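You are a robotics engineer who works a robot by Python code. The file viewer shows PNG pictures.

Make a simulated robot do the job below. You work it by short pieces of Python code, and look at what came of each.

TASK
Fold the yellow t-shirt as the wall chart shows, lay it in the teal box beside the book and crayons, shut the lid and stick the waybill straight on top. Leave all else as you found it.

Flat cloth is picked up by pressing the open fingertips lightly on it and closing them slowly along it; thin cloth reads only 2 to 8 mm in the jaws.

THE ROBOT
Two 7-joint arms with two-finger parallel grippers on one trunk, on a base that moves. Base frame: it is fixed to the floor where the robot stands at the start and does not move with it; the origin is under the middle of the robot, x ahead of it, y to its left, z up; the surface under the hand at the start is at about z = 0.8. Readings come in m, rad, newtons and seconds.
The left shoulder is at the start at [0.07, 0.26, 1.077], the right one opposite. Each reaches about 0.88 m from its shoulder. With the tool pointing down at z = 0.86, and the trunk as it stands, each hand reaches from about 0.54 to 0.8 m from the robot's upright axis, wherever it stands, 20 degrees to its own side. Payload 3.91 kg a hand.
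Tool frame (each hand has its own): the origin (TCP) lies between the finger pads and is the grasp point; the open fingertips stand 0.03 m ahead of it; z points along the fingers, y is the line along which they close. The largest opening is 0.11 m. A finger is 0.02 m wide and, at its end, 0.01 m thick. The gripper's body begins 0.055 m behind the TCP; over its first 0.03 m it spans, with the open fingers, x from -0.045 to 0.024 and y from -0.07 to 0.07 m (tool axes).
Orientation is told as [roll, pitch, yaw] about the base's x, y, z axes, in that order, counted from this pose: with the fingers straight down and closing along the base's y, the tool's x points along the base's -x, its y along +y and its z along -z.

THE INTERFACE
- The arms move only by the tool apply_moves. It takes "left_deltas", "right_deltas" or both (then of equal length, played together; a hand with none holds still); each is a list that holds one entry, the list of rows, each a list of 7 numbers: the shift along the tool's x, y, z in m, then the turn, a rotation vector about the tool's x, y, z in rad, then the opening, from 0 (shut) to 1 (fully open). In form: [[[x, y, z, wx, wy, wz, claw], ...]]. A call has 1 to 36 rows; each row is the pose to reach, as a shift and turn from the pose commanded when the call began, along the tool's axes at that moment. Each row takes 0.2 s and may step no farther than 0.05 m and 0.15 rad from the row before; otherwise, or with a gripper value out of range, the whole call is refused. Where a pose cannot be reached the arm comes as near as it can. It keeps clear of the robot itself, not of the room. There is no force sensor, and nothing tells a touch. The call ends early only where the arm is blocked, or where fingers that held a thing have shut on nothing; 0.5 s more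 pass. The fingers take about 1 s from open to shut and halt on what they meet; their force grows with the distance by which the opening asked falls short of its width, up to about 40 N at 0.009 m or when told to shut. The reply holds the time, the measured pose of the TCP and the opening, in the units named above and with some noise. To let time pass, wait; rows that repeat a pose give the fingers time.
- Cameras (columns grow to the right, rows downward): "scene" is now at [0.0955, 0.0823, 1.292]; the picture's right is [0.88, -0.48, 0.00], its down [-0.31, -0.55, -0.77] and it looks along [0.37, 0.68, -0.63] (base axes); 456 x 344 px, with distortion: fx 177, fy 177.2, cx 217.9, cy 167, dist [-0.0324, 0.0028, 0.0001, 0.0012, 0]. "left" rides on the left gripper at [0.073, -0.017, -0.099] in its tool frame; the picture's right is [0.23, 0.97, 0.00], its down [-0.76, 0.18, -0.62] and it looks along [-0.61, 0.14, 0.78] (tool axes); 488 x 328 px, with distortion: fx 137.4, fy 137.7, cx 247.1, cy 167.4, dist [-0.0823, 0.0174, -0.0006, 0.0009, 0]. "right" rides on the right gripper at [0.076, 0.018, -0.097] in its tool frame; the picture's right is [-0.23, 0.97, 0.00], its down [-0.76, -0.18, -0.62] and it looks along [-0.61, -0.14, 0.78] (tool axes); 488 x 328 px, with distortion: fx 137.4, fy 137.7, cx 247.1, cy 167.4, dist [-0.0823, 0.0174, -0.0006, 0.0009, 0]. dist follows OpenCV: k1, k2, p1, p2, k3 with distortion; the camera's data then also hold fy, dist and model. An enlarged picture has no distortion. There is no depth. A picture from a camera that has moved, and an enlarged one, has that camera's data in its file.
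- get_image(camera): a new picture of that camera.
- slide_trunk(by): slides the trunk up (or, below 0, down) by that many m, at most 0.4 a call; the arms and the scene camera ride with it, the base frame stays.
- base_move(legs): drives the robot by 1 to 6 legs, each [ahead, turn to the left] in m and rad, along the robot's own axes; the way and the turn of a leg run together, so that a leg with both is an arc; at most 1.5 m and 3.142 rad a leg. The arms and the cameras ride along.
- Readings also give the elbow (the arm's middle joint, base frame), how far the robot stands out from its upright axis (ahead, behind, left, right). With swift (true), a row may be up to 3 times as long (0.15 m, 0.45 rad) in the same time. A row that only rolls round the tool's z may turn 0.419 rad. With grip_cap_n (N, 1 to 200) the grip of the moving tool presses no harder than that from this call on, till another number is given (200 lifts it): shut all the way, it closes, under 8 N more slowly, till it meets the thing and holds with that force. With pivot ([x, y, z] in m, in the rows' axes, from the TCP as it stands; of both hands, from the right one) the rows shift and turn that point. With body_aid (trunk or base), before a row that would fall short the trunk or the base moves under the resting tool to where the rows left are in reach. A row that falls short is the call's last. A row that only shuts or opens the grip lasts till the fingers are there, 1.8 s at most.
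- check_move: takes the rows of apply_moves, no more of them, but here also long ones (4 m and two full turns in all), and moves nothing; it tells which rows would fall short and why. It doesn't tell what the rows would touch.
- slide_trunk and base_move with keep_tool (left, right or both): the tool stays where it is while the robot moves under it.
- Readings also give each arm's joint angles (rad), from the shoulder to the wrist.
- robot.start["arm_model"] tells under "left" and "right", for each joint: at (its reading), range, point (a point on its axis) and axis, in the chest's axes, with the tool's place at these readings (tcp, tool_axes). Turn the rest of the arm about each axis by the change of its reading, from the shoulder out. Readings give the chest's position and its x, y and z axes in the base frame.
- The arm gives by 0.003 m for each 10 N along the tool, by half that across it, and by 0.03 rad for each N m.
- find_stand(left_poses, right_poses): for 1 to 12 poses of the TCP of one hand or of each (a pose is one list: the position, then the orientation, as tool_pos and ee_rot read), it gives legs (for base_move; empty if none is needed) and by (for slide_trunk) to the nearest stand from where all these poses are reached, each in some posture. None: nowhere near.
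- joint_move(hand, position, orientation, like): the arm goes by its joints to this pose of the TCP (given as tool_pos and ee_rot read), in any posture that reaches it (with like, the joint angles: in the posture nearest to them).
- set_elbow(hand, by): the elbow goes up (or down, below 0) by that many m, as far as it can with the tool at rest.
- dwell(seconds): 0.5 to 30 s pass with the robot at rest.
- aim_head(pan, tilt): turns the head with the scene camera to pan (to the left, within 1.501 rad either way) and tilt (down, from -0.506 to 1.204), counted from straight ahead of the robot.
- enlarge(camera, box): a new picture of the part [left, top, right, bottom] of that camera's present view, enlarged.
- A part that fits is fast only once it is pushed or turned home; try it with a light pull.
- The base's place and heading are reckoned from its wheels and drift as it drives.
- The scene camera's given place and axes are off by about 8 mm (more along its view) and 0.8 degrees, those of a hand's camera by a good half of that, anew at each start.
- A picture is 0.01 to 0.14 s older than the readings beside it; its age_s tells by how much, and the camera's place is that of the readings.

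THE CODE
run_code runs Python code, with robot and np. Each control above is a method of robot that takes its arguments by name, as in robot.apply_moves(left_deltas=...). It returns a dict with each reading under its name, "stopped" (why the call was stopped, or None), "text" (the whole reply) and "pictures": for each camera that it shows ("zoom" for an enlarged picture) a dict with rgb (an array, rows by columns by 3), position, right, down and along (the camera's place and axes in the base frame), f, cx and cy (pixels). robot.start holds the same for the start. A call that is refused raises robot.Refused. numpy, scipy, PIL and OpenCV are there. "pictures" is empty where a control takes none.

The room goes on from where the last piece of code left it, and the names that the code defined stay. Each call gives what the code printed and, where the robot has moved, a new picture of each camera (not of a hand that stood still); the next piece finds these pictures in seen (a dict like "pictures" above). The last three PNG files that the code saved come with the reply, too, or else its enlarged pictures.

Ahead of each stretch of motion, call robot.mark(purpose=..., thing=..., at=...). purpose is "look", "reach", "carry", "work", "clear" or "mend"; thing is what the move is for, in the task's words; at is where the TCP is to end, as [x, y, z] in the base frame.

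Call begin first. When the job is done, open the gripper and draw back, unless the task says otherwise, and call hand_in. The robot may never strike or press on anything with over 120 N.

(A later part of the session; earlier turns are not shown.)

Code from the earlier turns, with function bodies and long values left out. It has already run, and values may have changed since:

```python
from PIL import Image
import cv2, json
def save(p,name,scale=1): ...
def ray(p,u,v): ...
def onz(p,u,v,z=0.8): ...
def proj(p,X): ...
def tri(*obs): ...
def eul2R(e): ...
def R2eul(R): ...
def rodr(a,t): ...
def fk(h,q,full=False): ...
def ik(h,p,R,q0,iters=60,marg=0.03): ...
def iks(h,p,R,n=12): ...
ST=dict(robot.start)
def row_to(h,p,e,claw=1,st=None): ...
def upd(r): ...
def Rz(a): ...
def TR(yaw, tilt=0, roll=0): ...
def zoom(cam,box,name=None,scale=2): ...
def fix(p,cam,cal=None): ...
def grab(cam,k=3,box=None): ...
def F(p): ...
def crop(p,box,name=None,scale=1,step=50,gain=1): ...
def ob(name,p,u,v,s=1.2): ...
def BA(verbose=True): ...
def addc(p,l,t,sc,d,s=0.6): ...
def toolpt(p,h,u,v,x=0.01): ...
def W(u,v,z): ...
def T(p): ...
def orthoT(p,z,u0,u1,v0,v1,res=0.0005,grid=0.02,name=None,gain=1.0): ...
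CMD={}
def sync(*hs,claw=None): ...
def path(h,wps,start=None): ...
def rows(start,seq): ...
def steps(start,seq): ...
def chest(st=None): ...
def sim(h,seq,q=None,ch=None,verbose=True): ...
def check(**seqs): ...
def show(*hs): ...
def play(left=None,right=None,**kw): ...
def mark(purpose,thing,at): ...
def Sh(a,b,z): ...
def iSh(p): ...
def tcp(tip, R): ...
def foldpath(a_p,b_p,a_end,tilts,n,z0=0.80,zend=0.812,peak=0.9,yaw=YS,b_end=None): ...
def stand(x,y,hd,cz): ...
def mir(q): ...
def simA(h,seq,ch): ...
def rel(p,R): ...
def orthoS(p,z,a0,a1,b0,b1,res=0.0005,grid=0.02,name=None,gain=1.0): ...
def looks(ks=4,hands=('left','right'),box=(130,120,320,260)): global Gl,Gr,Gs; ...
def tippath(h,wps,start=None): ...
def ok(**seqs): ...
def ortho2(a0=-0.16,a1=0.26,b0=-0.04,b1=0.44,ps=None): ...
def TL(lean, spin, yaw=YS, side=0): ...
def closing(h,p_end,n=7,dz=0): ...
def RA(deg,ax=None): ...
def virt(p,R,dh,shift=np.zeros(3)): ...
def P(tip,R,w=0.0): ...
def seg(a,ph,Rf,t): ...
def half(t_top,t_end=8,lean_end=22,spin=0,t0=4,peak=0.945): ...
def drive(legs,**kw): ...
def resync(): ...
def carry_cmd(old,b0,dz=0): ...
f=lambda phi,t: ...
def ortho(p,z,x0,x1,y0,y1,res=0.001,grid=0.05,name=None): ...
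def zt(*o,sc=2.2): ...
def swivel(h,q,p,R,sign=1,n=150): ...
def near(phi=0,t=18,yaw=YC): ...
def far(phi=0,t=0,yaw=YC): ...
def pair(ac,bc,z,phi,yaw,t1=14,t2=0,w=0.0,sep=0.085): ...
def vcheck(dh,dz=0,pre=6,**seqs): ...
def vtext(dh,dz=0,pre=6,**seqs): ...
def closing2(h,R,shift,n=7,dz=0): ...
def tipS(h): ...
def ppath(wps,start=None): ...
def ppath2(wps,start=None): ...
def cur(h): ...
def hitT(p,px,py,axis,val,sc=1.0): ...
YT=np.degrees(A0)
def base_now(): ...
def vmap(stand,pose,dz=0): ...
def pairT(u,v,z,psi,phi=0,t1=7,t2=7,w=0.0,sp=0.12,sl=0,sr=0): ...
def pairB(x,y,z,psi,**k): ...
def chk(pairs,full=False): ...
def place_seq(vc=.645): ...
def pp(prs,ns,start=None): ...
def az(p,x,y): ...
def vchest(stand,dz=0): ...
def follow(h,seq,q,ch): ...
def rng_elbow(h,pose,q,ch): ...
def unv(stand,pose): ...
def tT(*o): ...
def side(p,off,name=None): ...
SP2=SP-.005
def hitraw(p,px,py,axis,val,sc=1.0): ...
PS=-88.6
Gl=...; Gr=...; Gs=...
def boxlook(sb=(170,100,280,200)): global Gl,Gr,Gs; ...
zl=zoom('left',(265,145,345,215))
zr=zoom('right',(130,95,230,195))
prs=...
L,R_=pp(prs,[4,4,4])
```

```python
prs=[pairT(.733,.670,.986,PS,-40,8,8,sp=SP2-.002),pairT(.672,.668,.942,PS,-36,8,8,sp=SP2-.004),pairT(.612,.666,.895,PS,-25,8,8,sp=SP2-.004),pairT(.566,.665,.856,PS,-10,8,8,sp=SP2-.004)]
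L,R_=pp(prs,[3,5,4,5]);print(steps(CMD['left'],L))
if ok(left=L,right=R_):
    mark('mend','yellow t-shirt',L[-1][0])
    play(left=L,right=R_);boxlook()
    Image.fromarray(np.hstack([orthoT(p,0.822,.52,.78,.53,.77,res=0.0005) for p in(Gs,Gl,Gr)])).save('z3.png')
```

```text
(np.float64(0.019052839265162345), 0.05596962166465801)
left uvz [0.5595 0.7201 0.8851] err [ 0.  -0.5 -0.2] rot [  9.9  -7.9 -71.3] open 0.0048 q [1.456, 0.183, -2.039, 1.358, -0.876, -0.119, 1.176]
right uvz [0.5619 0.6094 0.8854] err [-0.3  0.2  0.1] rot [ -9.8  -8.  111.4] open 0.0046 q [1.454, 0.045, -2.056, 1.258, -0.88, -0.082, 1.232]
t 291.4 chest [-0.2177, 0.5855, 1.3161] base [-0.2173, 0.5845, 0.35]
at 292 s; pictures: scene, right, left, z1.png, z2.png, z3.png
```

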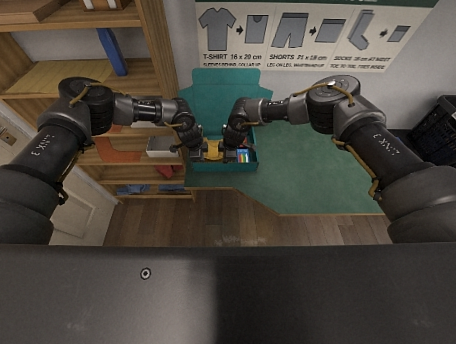

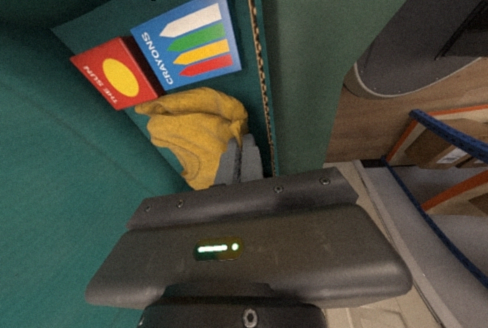

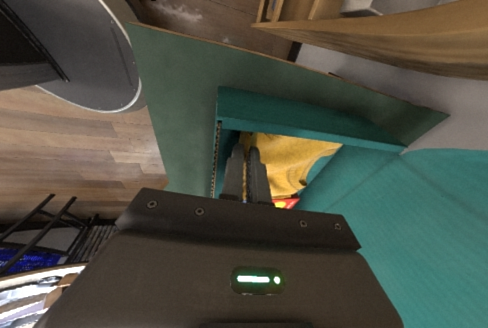

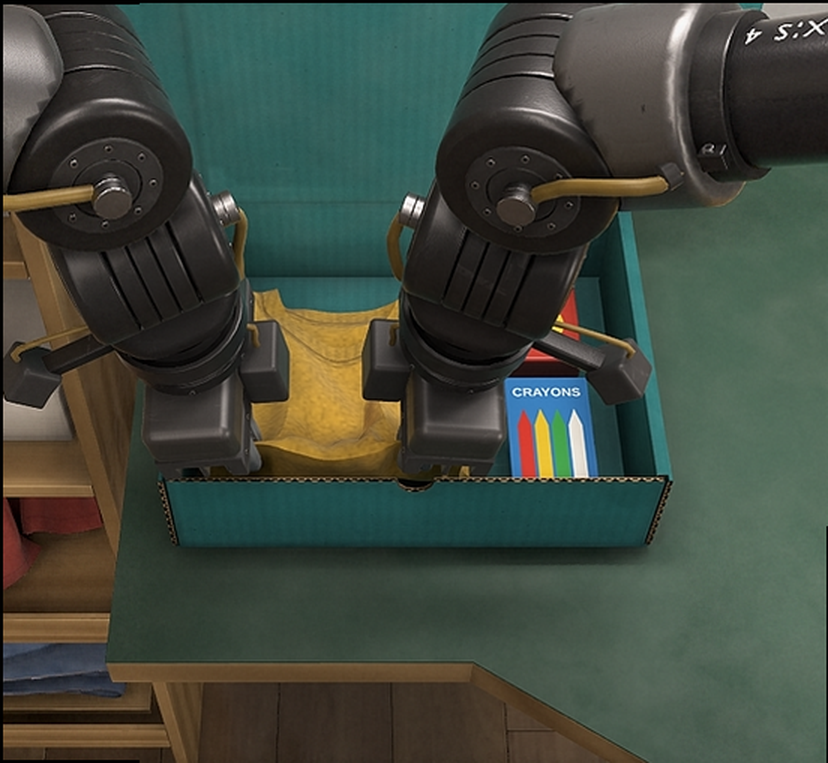

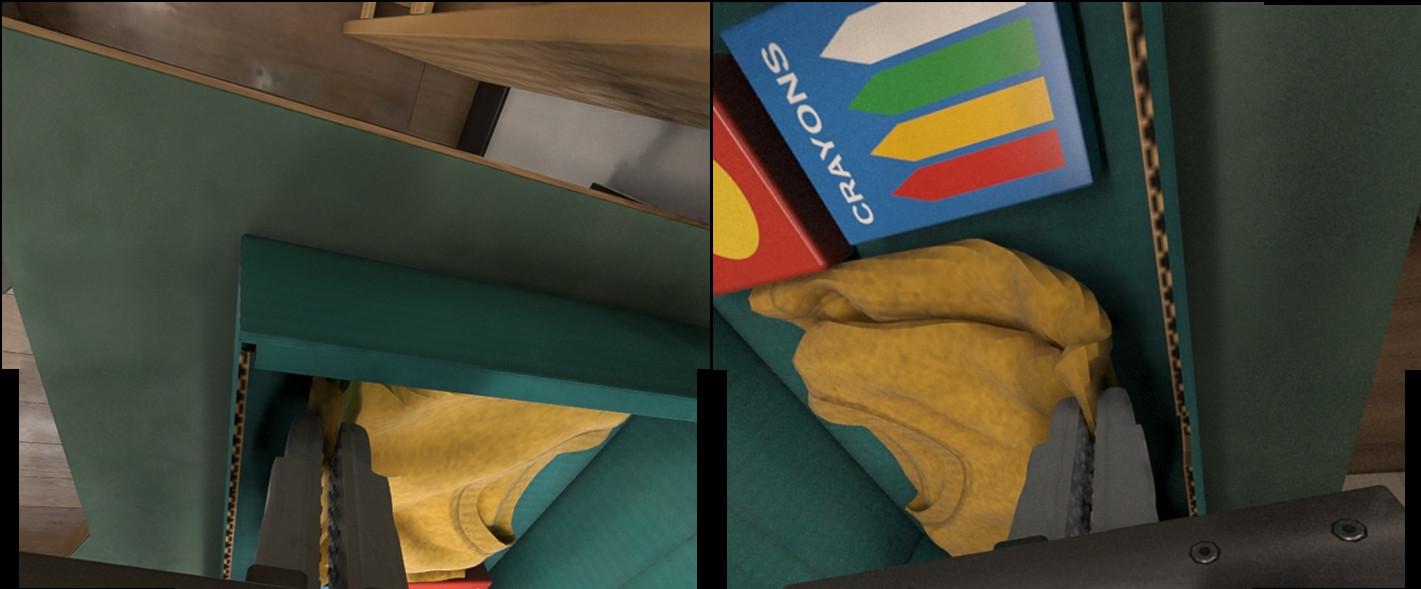

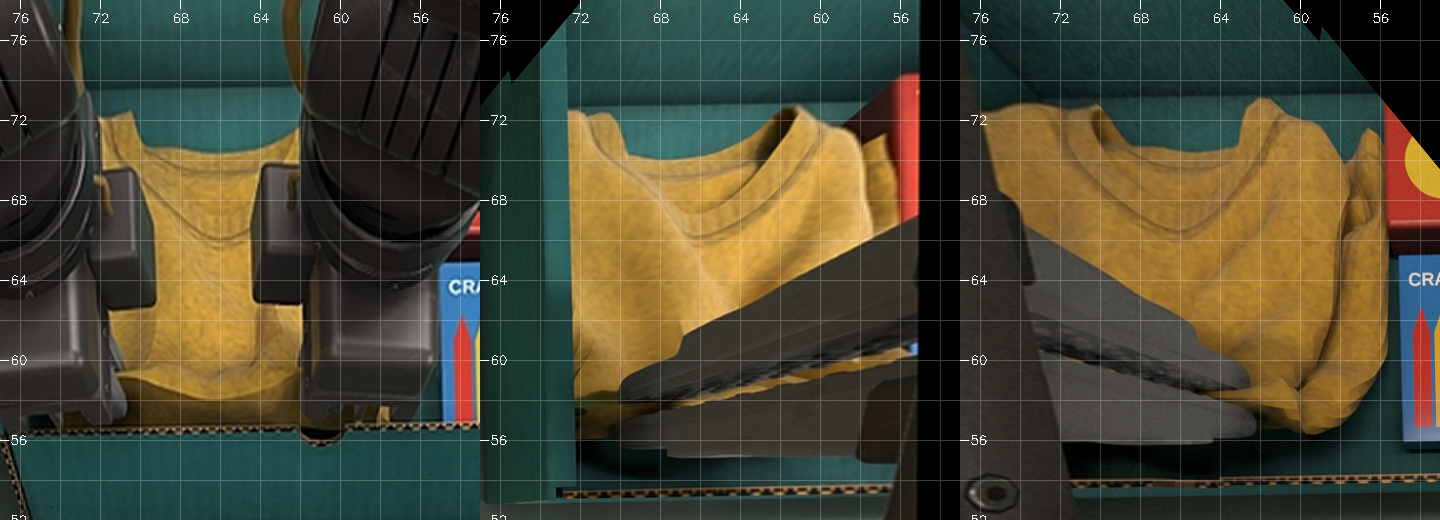

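```python
prs=[pairT(.566,.665,.854,PS,-10,8,8,sp=SP2-.004,w=.014),pairT(.568,.665,.858,PS,-10,8,8,sp=SP2-.004,w=.019),pairT(.578,.664,.895,PS,-13,8,8,sp=SP2,w=.019),pairT(.655,.662,.885,PS,-24,10,10,sp=SP2,w=0)]
L,R_=pp(prs,[2,2,3,5]);print(steps(CMD['left'],L))
if ok(left=L,right=R_):
    mark('clear','yellow t-shirt',L[-1][0])
    play(left=L,right=R_);boxlook()
    Image.fromarray(np.hstack([orthoT(p,0.822,.52,.78,.53,.77,res=0.0005) for p in(Gs,Gl,Gr)])).save('z3.png')
```

```text
(np.float64(0.021262749059247764), 0.05038325388647815)
left uvz [0.6416 0.72   0.9121] err [ 0.  -0.4  0.1] rot [ 24.2  -8.9 -74.1] open 0.0 q [1.471, 0.171, -2.054, 1.227, -0.717, -0.216, 1.035]
right uvz [0.6442 0.6031 0.9121] err [-0.2  0.1  0.1] rot [-24.4  -9.4 114.2] open 0.0 q [1.475, 0.063, -2.082, 1.152, -0.716, -0.188, 1.093]
t 297.2 chest [-0.2181, 0.5854, 1.3174] base [-0.2173, 0.5845, 0.35]
at 297 s; pictures: scene, right, left, z1.png, z2.png, z3.png
```

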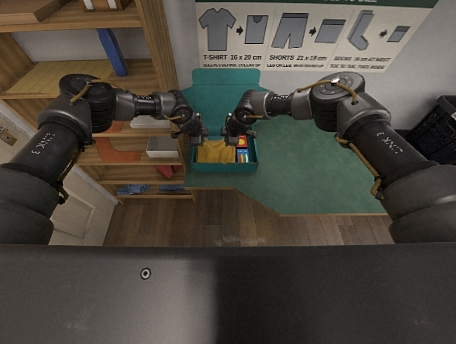

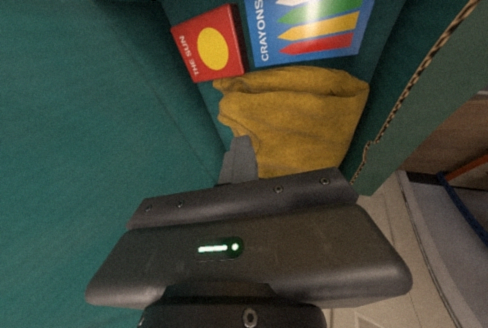

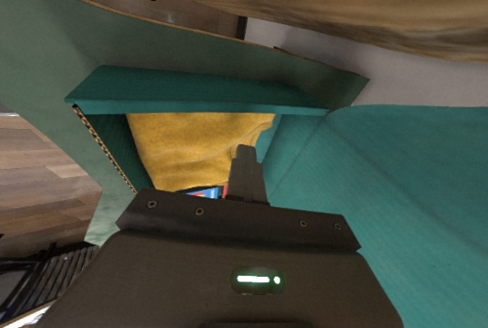

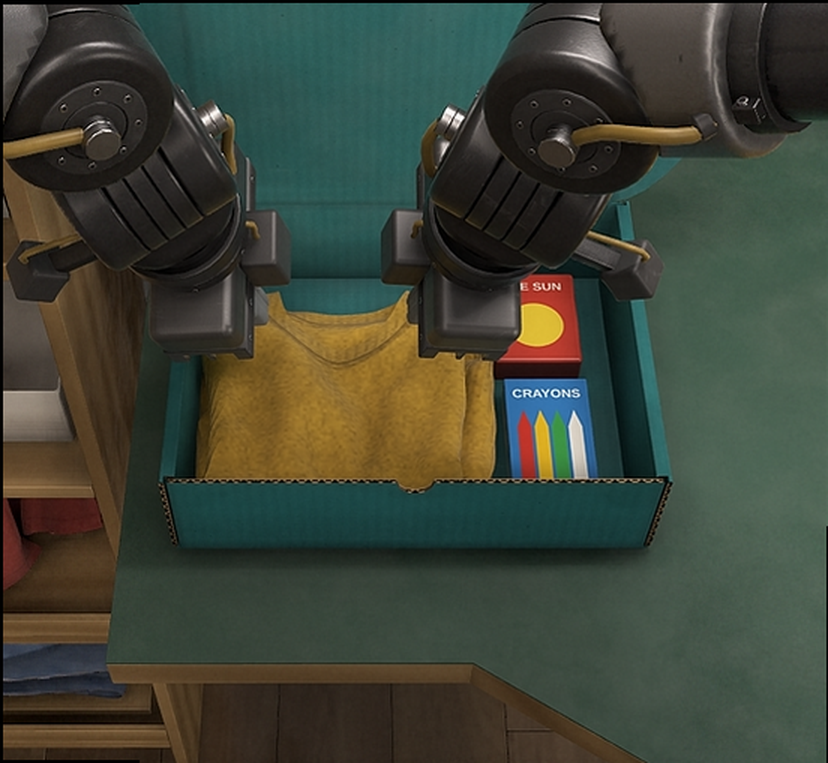

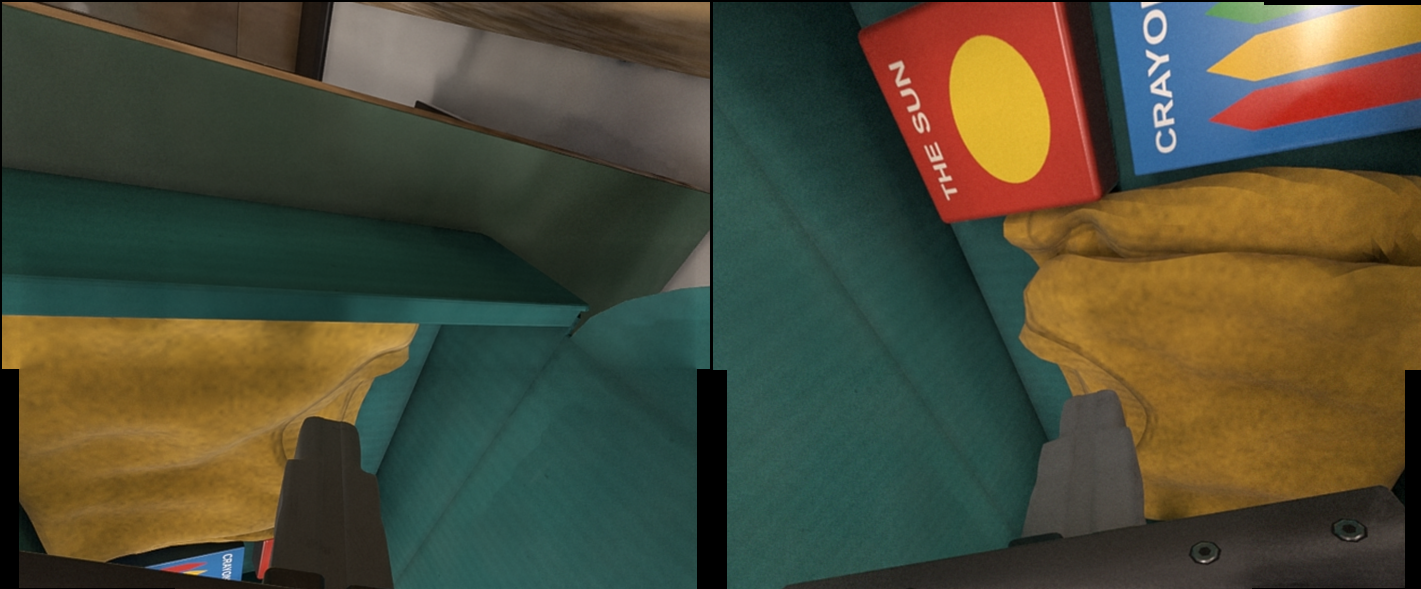

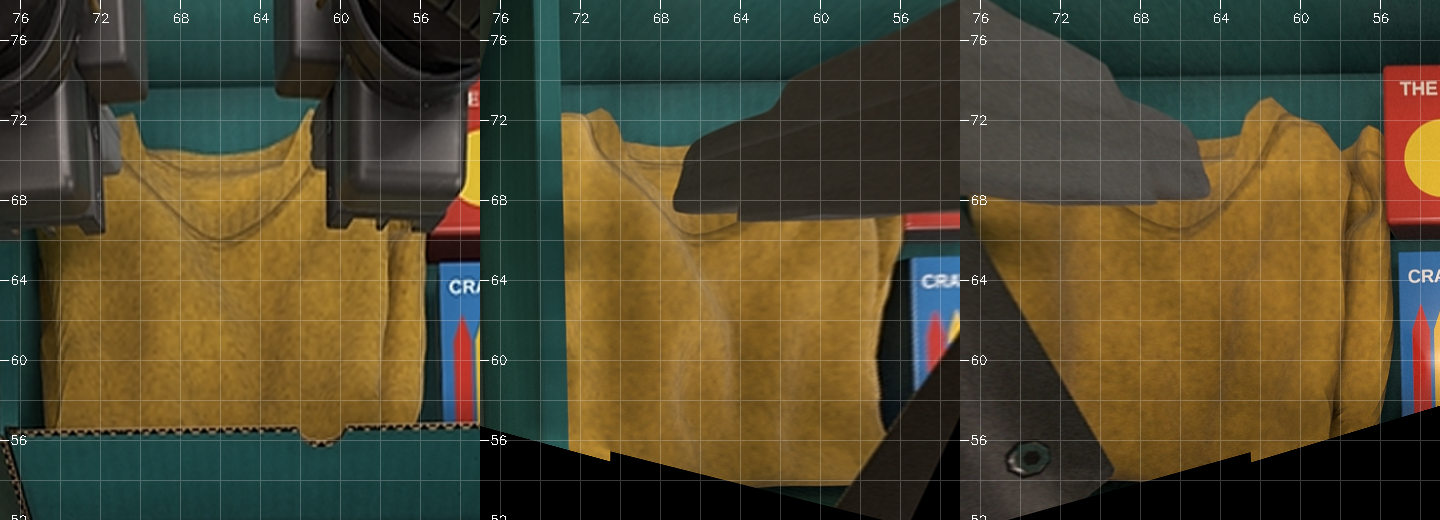

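```python
prs=[pairT(.671,.6625,.845,PS,-19,7,7,sp=.122),pairT(.673,.6625,.8195,PS,-17,6,6,sp=.124)]
L,R_=pp(prs,[3,4]);print(steps(CMD['left'],L))
if ok(left=L,right=R_):
    mark('work','yellow t-shirt',L[-1][0])
    play(left=L,right=R_);boxlook()
```

```text
(np.float64(0.01744241535230712), 0.04262319252780619)
left uvz [0.6624 0.7268 0.848 ] err [-0.3 -0.6 -0. ] rot [ 17.3  -5.7 -72. ] open 0.0 q [1.335, -0.01, -2.112, 0.74, -0.75, 0.044, 0.894]
right uvz [0.6654 0.5978 0.8483] err [-0.4  0.6  0.3] rot [-17.3  -5.8 111.7] open 0.0 q [1.314, -0.145, -2.169, 0.588, -0.756, 0.117, 0.934]
t 299.0 chest [-0.2179, 0.5854, 1.3174] base [-0.2173, 0.5845, 0.35]
at 299 s; pictures: scene, right, left, z1.png, z2.png
```

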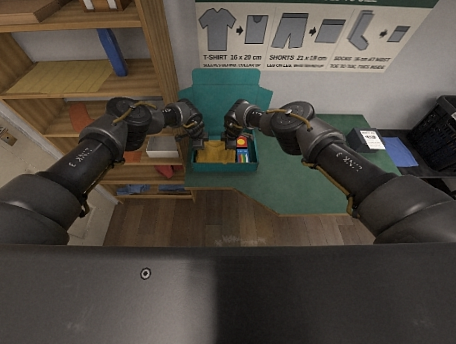

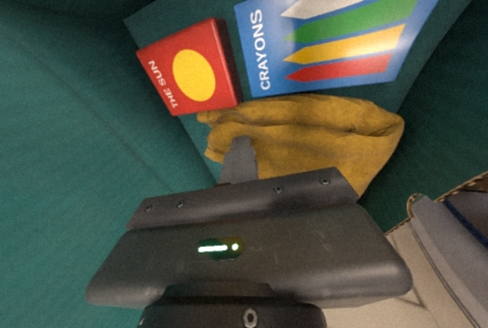

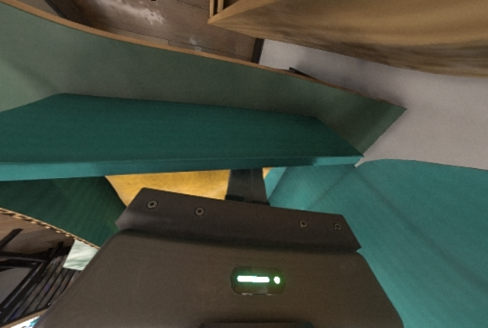

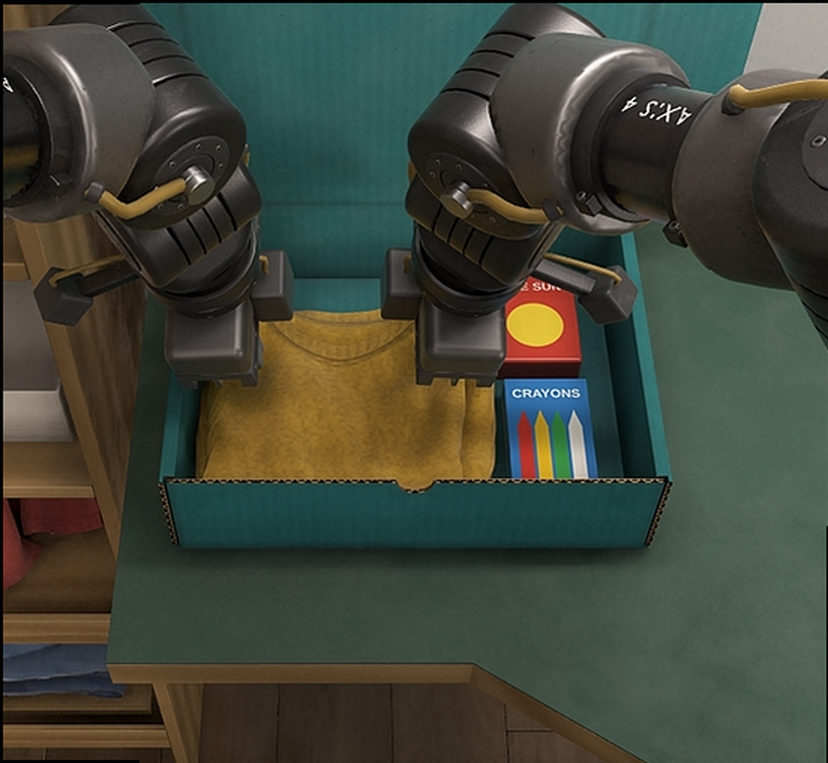

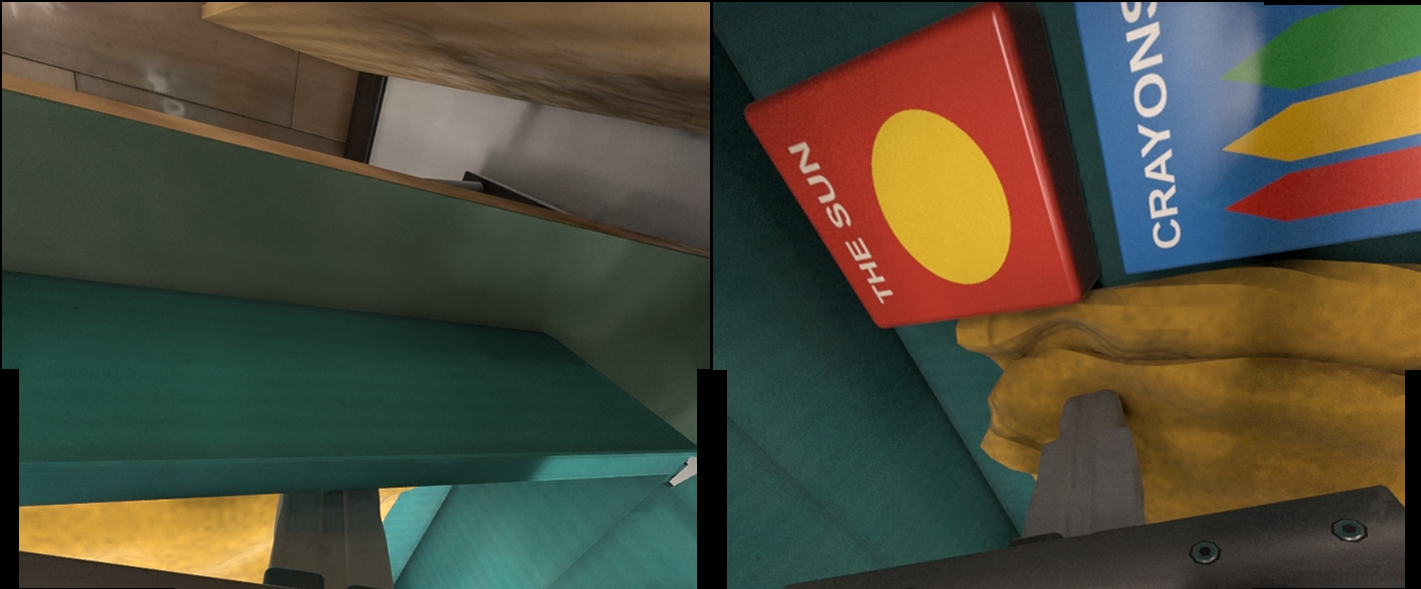

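```python
def slide_seq(z):
    prs=[pairT(.674,.6625,z,PS,-17,6,6,sp=.124),pairT(.700,.6615,z,PS,-18,6,6,sp=.114)]
    return pp(prs,[2,7])
L,R_=slide_seq(.8150);print(ok(left=L,right=R_))
for dz in (0,-.05,-.1): print(dz,vcheck(0,dz,pre=3,left=L,right=R_))
```

```text
True
0 ok
-0.05 ok
-0.1 ok
at 299 s; pictures: scene
```

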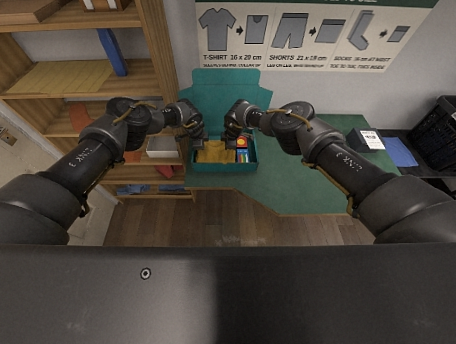

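```python
play(left=L[:2],right=R_[:2])
```

```text
left uvz [0.6634 0.7269 0.8443] err [-0.3 -0.5  0.8] rot [ 17.4  -5.7 -72. ] open 0.0 q [1.323, -0.021, -2.117, 0.712, -0.745, 0.054, 0.883]
right uvz [0.6662 0.5976 0.8441] err [-0.7  0.4  0.6] rot [-17.4  -5.9 111.7] open 0.0 q [1.299, -0.159, -2.18, 0.55, -0.747, 0.134, 0.925]
t 299.7 chest [-0.2183, 0.5852, 1.3174] base [-0.2173, 0.5845, 0.35]
at 300 s; pictures: scene, right, left
```

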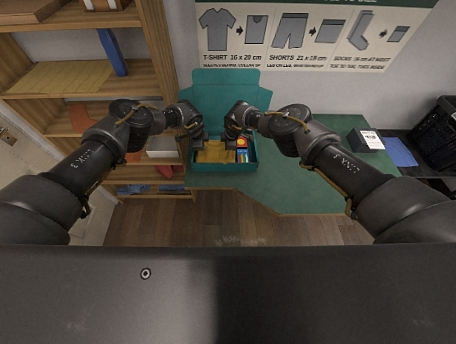

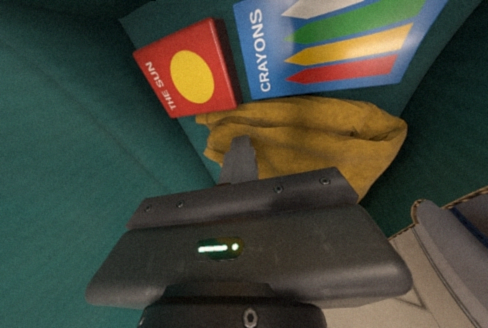

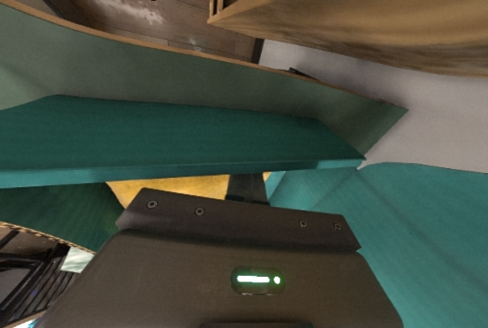

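```python
L,R_=pp([pairT(.678,.6625,.8142,PS,-17,6,6,sp=.123),pairT(.700,.6615,.8142,PS,-18,6,6,sp=.114)],[2,6])
mark('work','yellow t-shirt',L[-1][0])
play(left=L,right=R_);boxlook()
Gr2=grab('right',3,(150,40,450,230));save(Gr2,'z3.png',1.2)
```

```text
left uvz [0.6886 0.7207 0.8438] err [-0.7 -0.7  1.2] rot [ 18.1  -5.6 -72.1] open 0.0 q [1.262, -0.175, -2.243, 0.346, -0.716, 0.278, 0.836]
right uvz [0.6924 0.6021 0.8424] err [ 0.2  0.9 -0.2] rot [-17.9  -5.8 111.9] open 0.0 q [0.976, -0.202, -0.421, 0.337, -0.353, -0.944, -0.824]
t 305.1 chest [-0.2184, 0.5853, 1.3169] base [-0.2173, 0.5845, 0.35]
at 307 s; pictures: scene, right, left, z1.png, z2.png, z3.png
```

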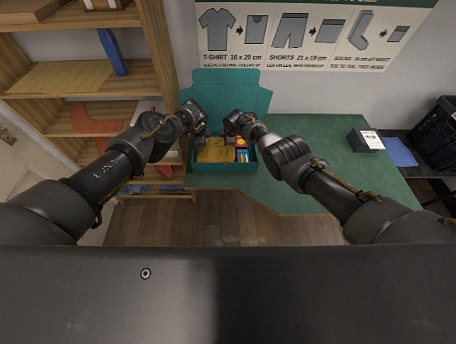

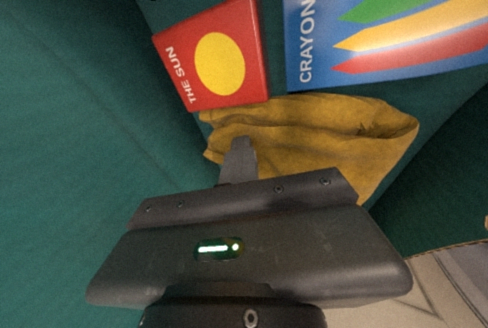

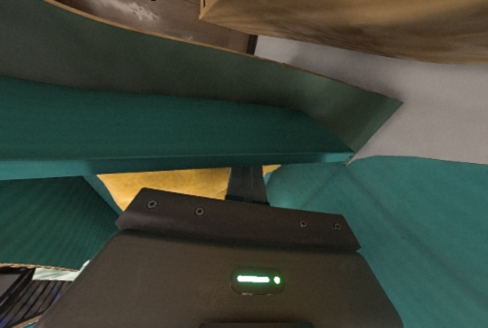

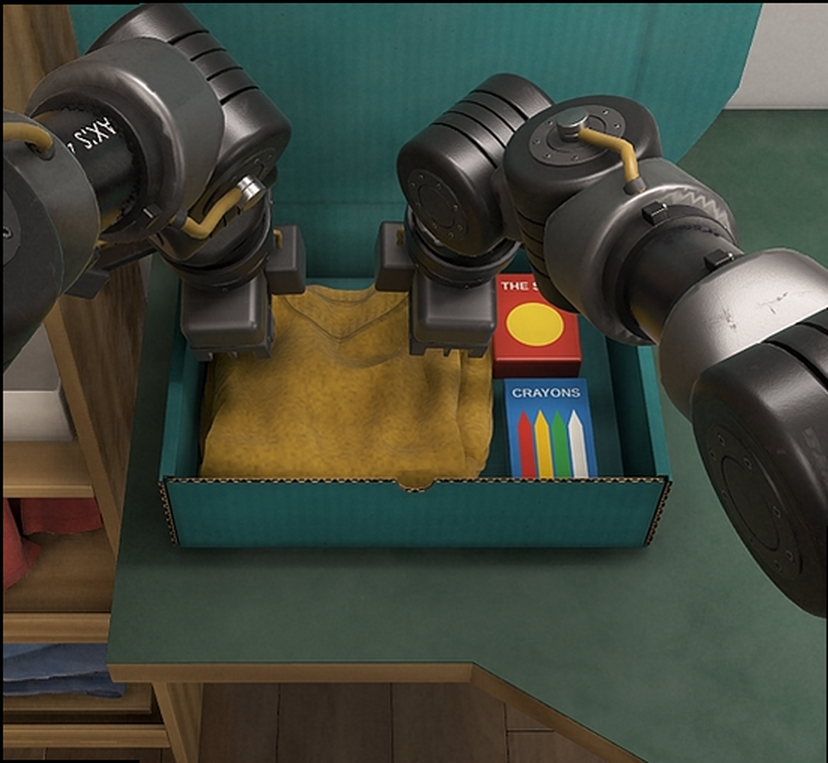

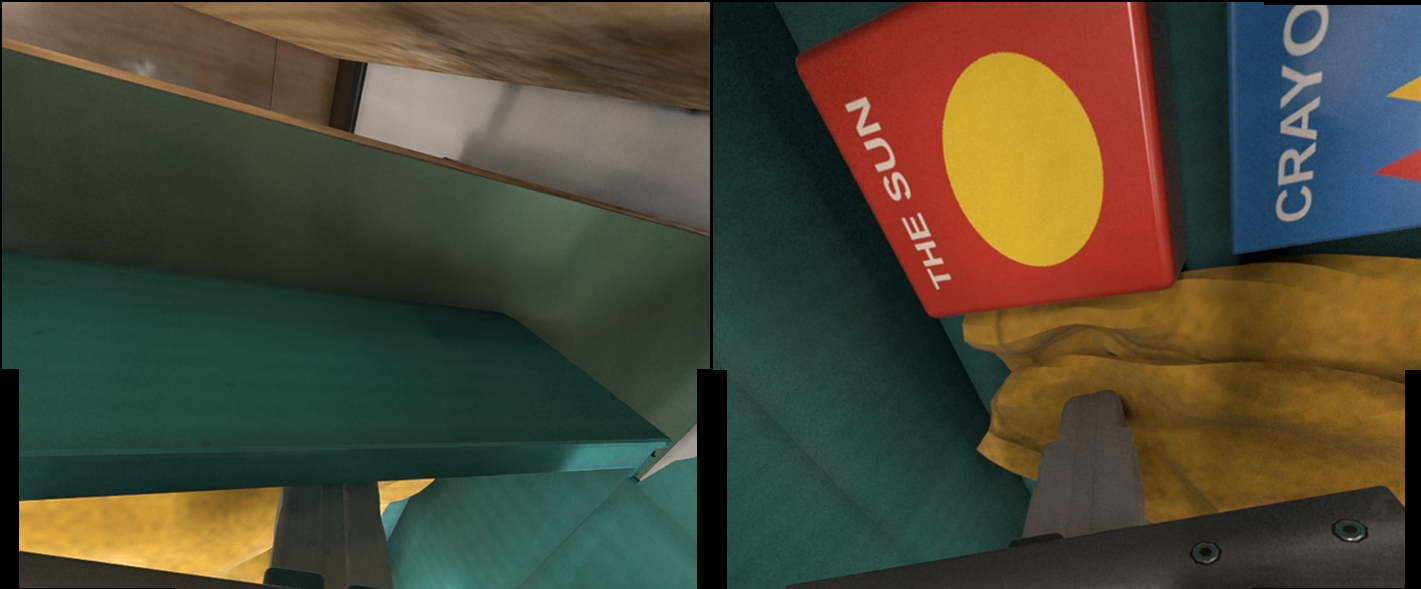

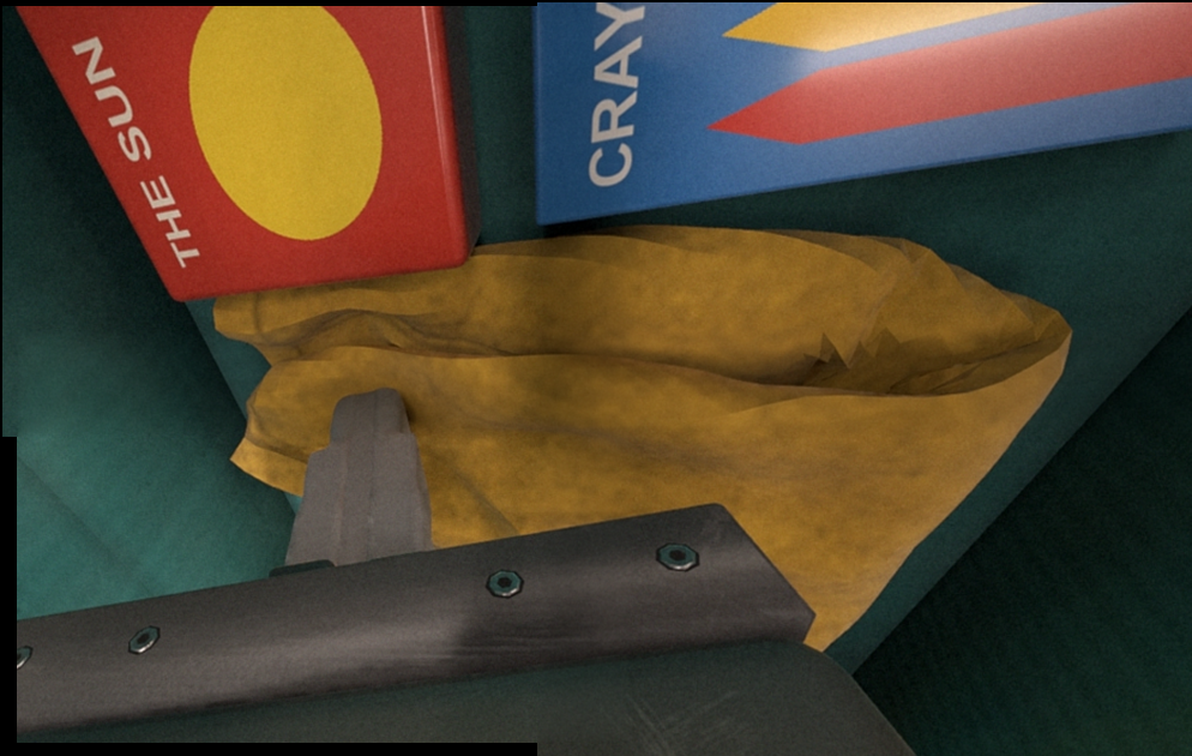

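```python
def handT(h,u,v,z,phi=0,t=0,w=0.0,psi=None,spin=0):
    "one hand of the side-by-side pair, fingertips at u,v,z"
    yaw=(PS if psi is None else psi)+YT
    R=(near if h=='left' else far)(phi,t,yaw)@Rz(-np.radians(spin))
    return (W(u,v,z),R,w)
Lw=[handT('left',.690,.719,.85,-21,7)+(3,),handT('left',.66,.745,.93,-28,8,.02)+(5,),handT('left',.60,.775,1.0,-34,8,.03)+(5,)]
Rw=[handT('right',.690,.600,.85,-20,7)+(3,),handT('right',.66,.55,.915,-15,4,.05)+(5,),handT('right',.648,.492,.905,-9,0,.09)+(5,)]
L=tippath('left',Lw);R_=tippath('right',Rw);print(steps(CMD['left'],L),steps(CMD['right'],R_))
for h,s in(('left',L),('right',R_)):
    o=follow(h,s,np.array(ST[h+'_joint angles']),chest());print(h,[x[0] for x in o],o[-1][1].round(2),o[-1][2].round(2))
print(ok(left=L,right=R_))
```

```text
(np.float64(0.020793119259500482), 0.026251891058730874) (np.float64(0.020957988784981695), 0.027165083794266007)
left [True, True, True, True, True, True, True, True, True, True, True, True, True] [ 1.65  0.44 -1.95  1.82 -0.93 -0.55  1.23] [0.39 1.03 1.33]
right [True, True, True, True, True, True, True, True, True, True, True, True, True] [ 0.79 -0.12  0.07  1.04 -0.96 -1.74 -0.6 ] [0.34 0.42 1.07]
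True
at 309 s; pictures: scene
```

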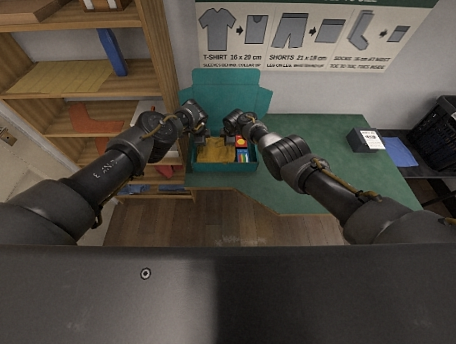

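```python
mark('clear','yellow t-shirt',L[-1][0])
play(left=L,right=R_)
Gs=grab('scene',5,(170,55,290,190));save(Gs,'z1.png',1.3)
Gl=grab('left',2);Gr=grab('right',2)
Image.fromarray(np.vstack([Gl['rgb'][:520,:1050],Gr['rgb'][:520,:1050]])).save('z2.png')
Image.fromarray(np.hstack([orthoT(p,0.822,.52,.78,.45,.77,res=0.0006) for p in(Gs,Gl,Gr)])).save('z3.png')
```

```text
left uvz [0.583  0.7786 1.0249] err [-0.3 -0.2  0.3] rot [ 34.5  -6.4 -74.5] open 0.031 q [1.635, 0.447, -1.92, 1.826, -0.948, -0.567, 1.23]
right uvz [0.6439 0.4921 0.9343] err [ 0.6  0.2 -0.3] rot [ -9.3  -0.2 109.8] open 0.0902 q [0.763, -0.126, 0.049, 1.084, -0.848, -1.742, -0.696]
t 312.5 chest [-0.218, 0.5854, 1.3175] base [-0.2173, 0.5845, 0.35]
at 313 s; pictures: scene, right, left, z1.png, z2.png, z3.png
```

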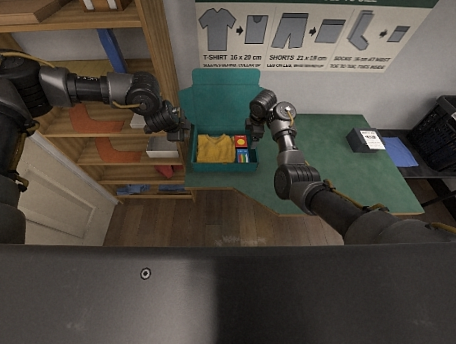

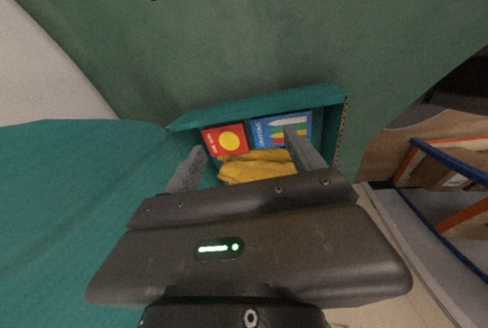

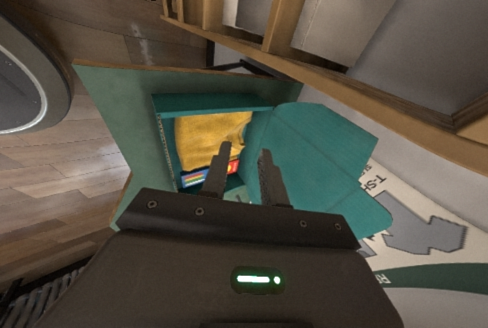

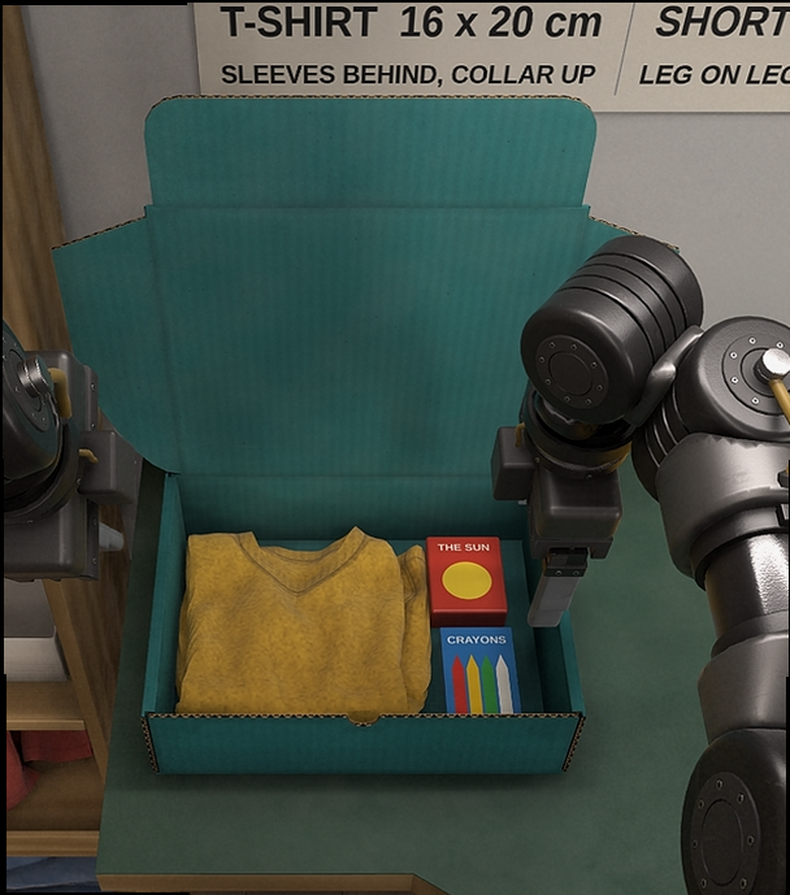

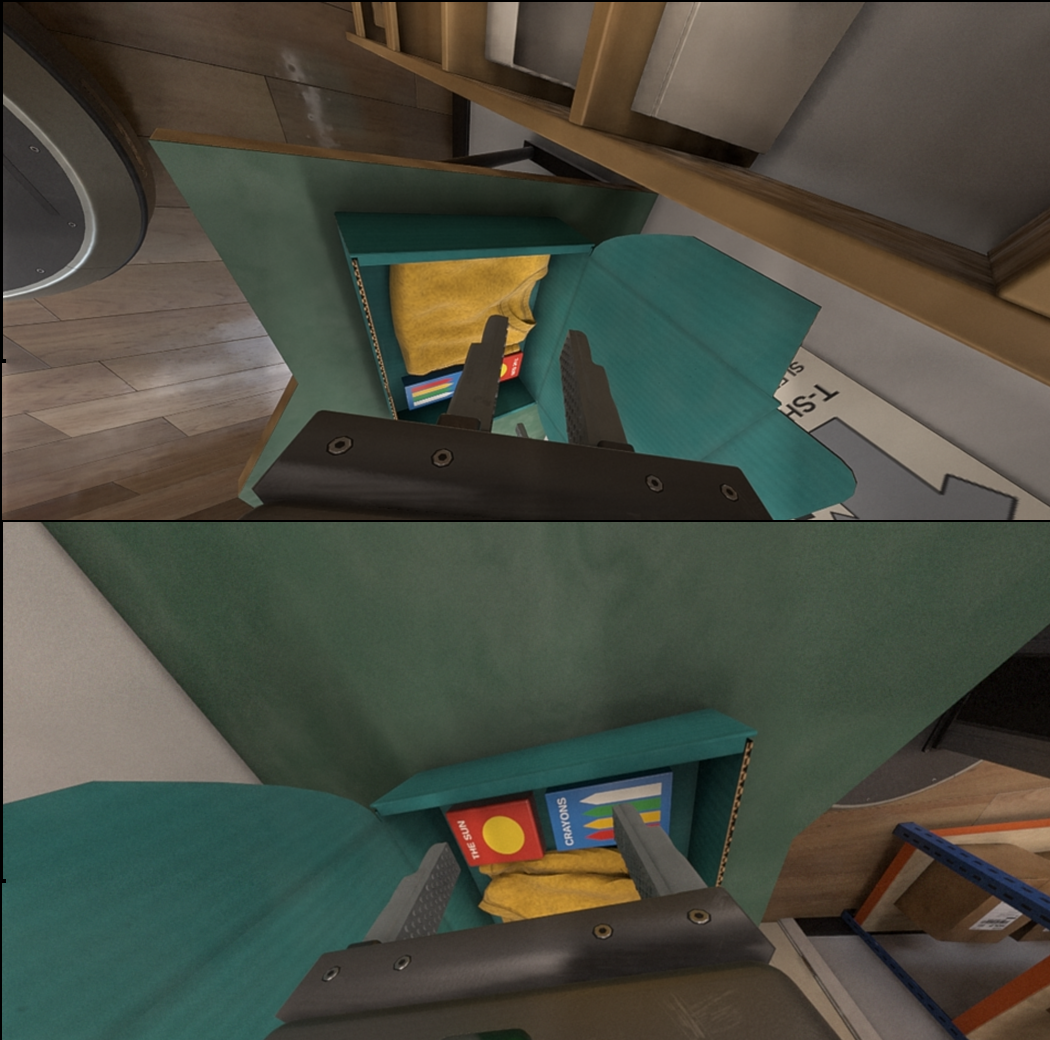

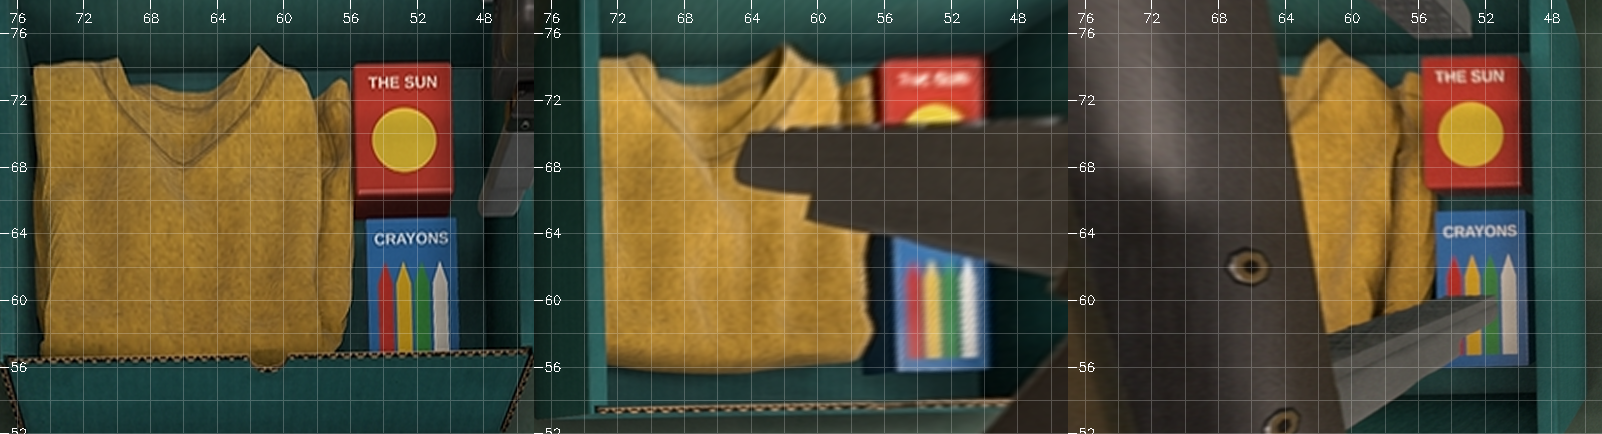

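```python
Gr=grab('right',4,(170,70,370,180));Gl2=grab('left',4,(150,110,280,215))
Image.fromarray(np.vstack([np.hstack([orthoT(p,zz,.52,.78,.45,.58,res=0.0005,grid=0.01) for p in(Gs,Gl2,Gr)]) for zz in(.875,.8035)])).save('z1.png')
Image.fromarray(np.vstack([np.hstack([orthoT(p,zz,.52,.78,.45,.58,res=0.0005,grid=0.01) for p in(Gs,Gl2,Gr)]) for zz in(.822,.829)])).save('z2.png')
```

```text
at 313 s; pictures: z1.png, z2.png
```

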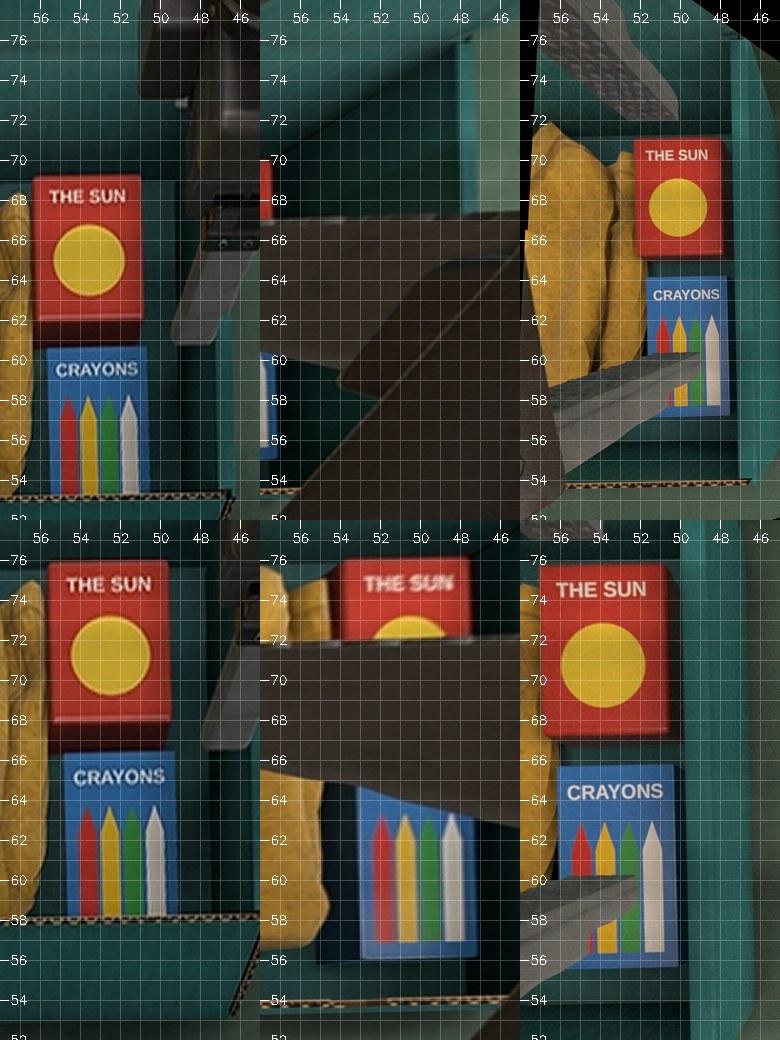

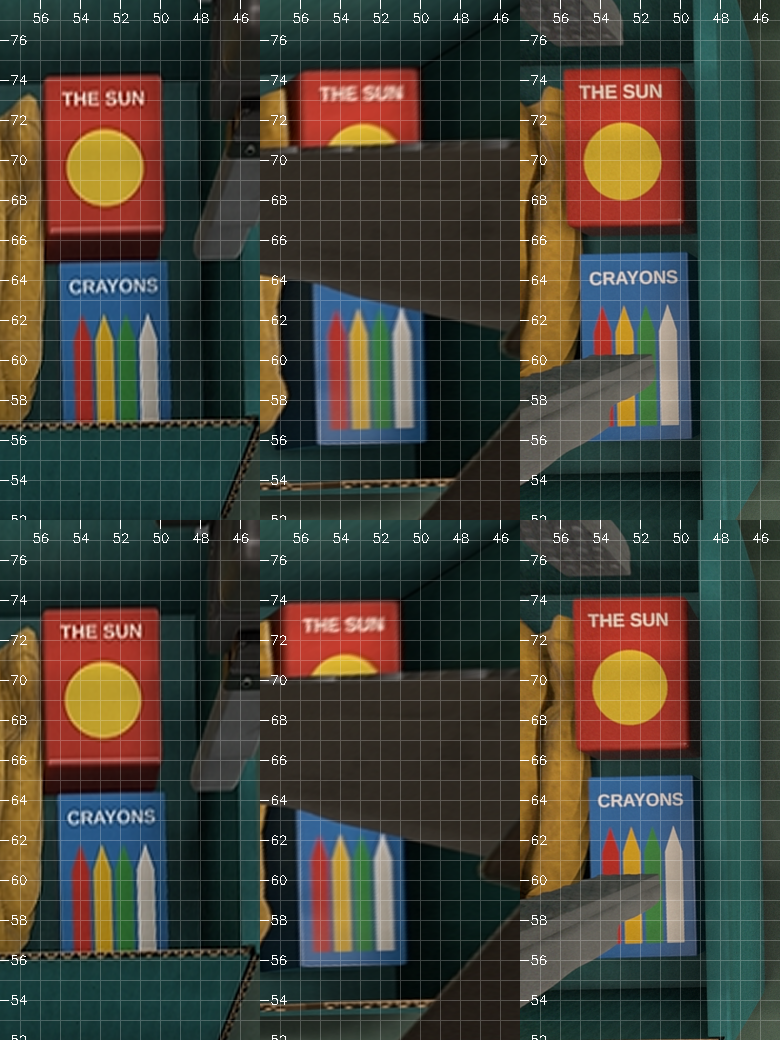

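```python
def push_seq(phi):
    w=.09
    A=tippath('right',[handT('right',.655,.490,.865,phi-2,0,w)+(3,),handT('right',.656,.4855,.838,phi,0,w)+(3,),handT('right',.656,.485,.8125,phi,0,w)+(4,)])
    B=tippath('right',[handT('right',.6555,.511,.8125,phi,0,w)+(7,)],start=A[-1])
    return A,B
for phi in (-3,-4):
    A,B=push_seq(phi)
    print(phi,[vcheck(0,dz,pre=3,right=A+B) for dz in (0,-.04,-.08,-.12)])
    for dz in (0,-.08):
        o=follow('right',A+B,np.array(ST['right_joint angles']),vchest(base_now(),dz));print(dz,all(x[0] for x in o),o[9][1].round(2),o[-1][1].round(2))
```

```text
-3 ['ok', 'ok', 'ok', 'ok']
0 True [ 0.88 -0.04 -0.19  0.59 -0.61 -1.38 -0.8 ] [ 0.9  -0.09 -0.23  0.54 -0.56 -1.36 -0.8 ]
-0.08 True [ 0.8  -0.12 -0.03  0.97 -0.4  -1.74 -1.07] [ 0.82 -0.15 -0.07  0.93 -0.38 -1.72 -1.05]
-4 ['ok', 'ok', 'ok', 'ok']
0 True [ 0.86 -0.04 -0.2   0.63 -0.63 -1.38 -0.78] [ 0.88 -0.08 -0.24  0.59 -0.58 -1.36 -0.78]
-0.08 True [ 0.79 -0.11 -0.03  0.99 -0.41 -1.73 -1.06] [ 0.81 -0.14 -0.08  0.96 -0.39 -1.71 -1.03]
at 313 s; pictures: scene
```

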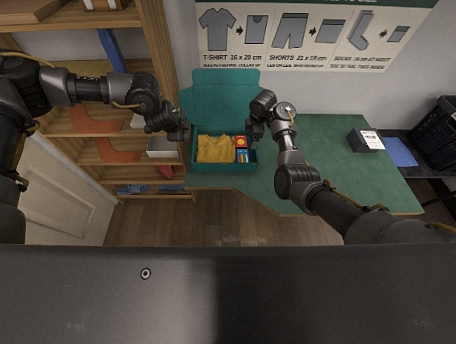

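```python
A,B=push_seq(-3)
mark('reach','book and crayons',A[-1][0])
play(right=A)
Gs=grab('scene',6,(195,110,280,180));save(Gs,'z1.png',1.5)
```

```text
right uvz [0.6543 0.4855 0.8423] err [-0.1  0.5 -0.2] rot [ -3.1   0.  110. ] open 0.0902 q [0.876, -0.045, -0.194, 0.593, -0.616, -1.377, -0.799]
t 315.6 chest [-0.2179, 0.5854, 1.3175] base [-0.2173, 0.5845, 0.35]
at 316 s; pictures: scene, right, z1.png
```

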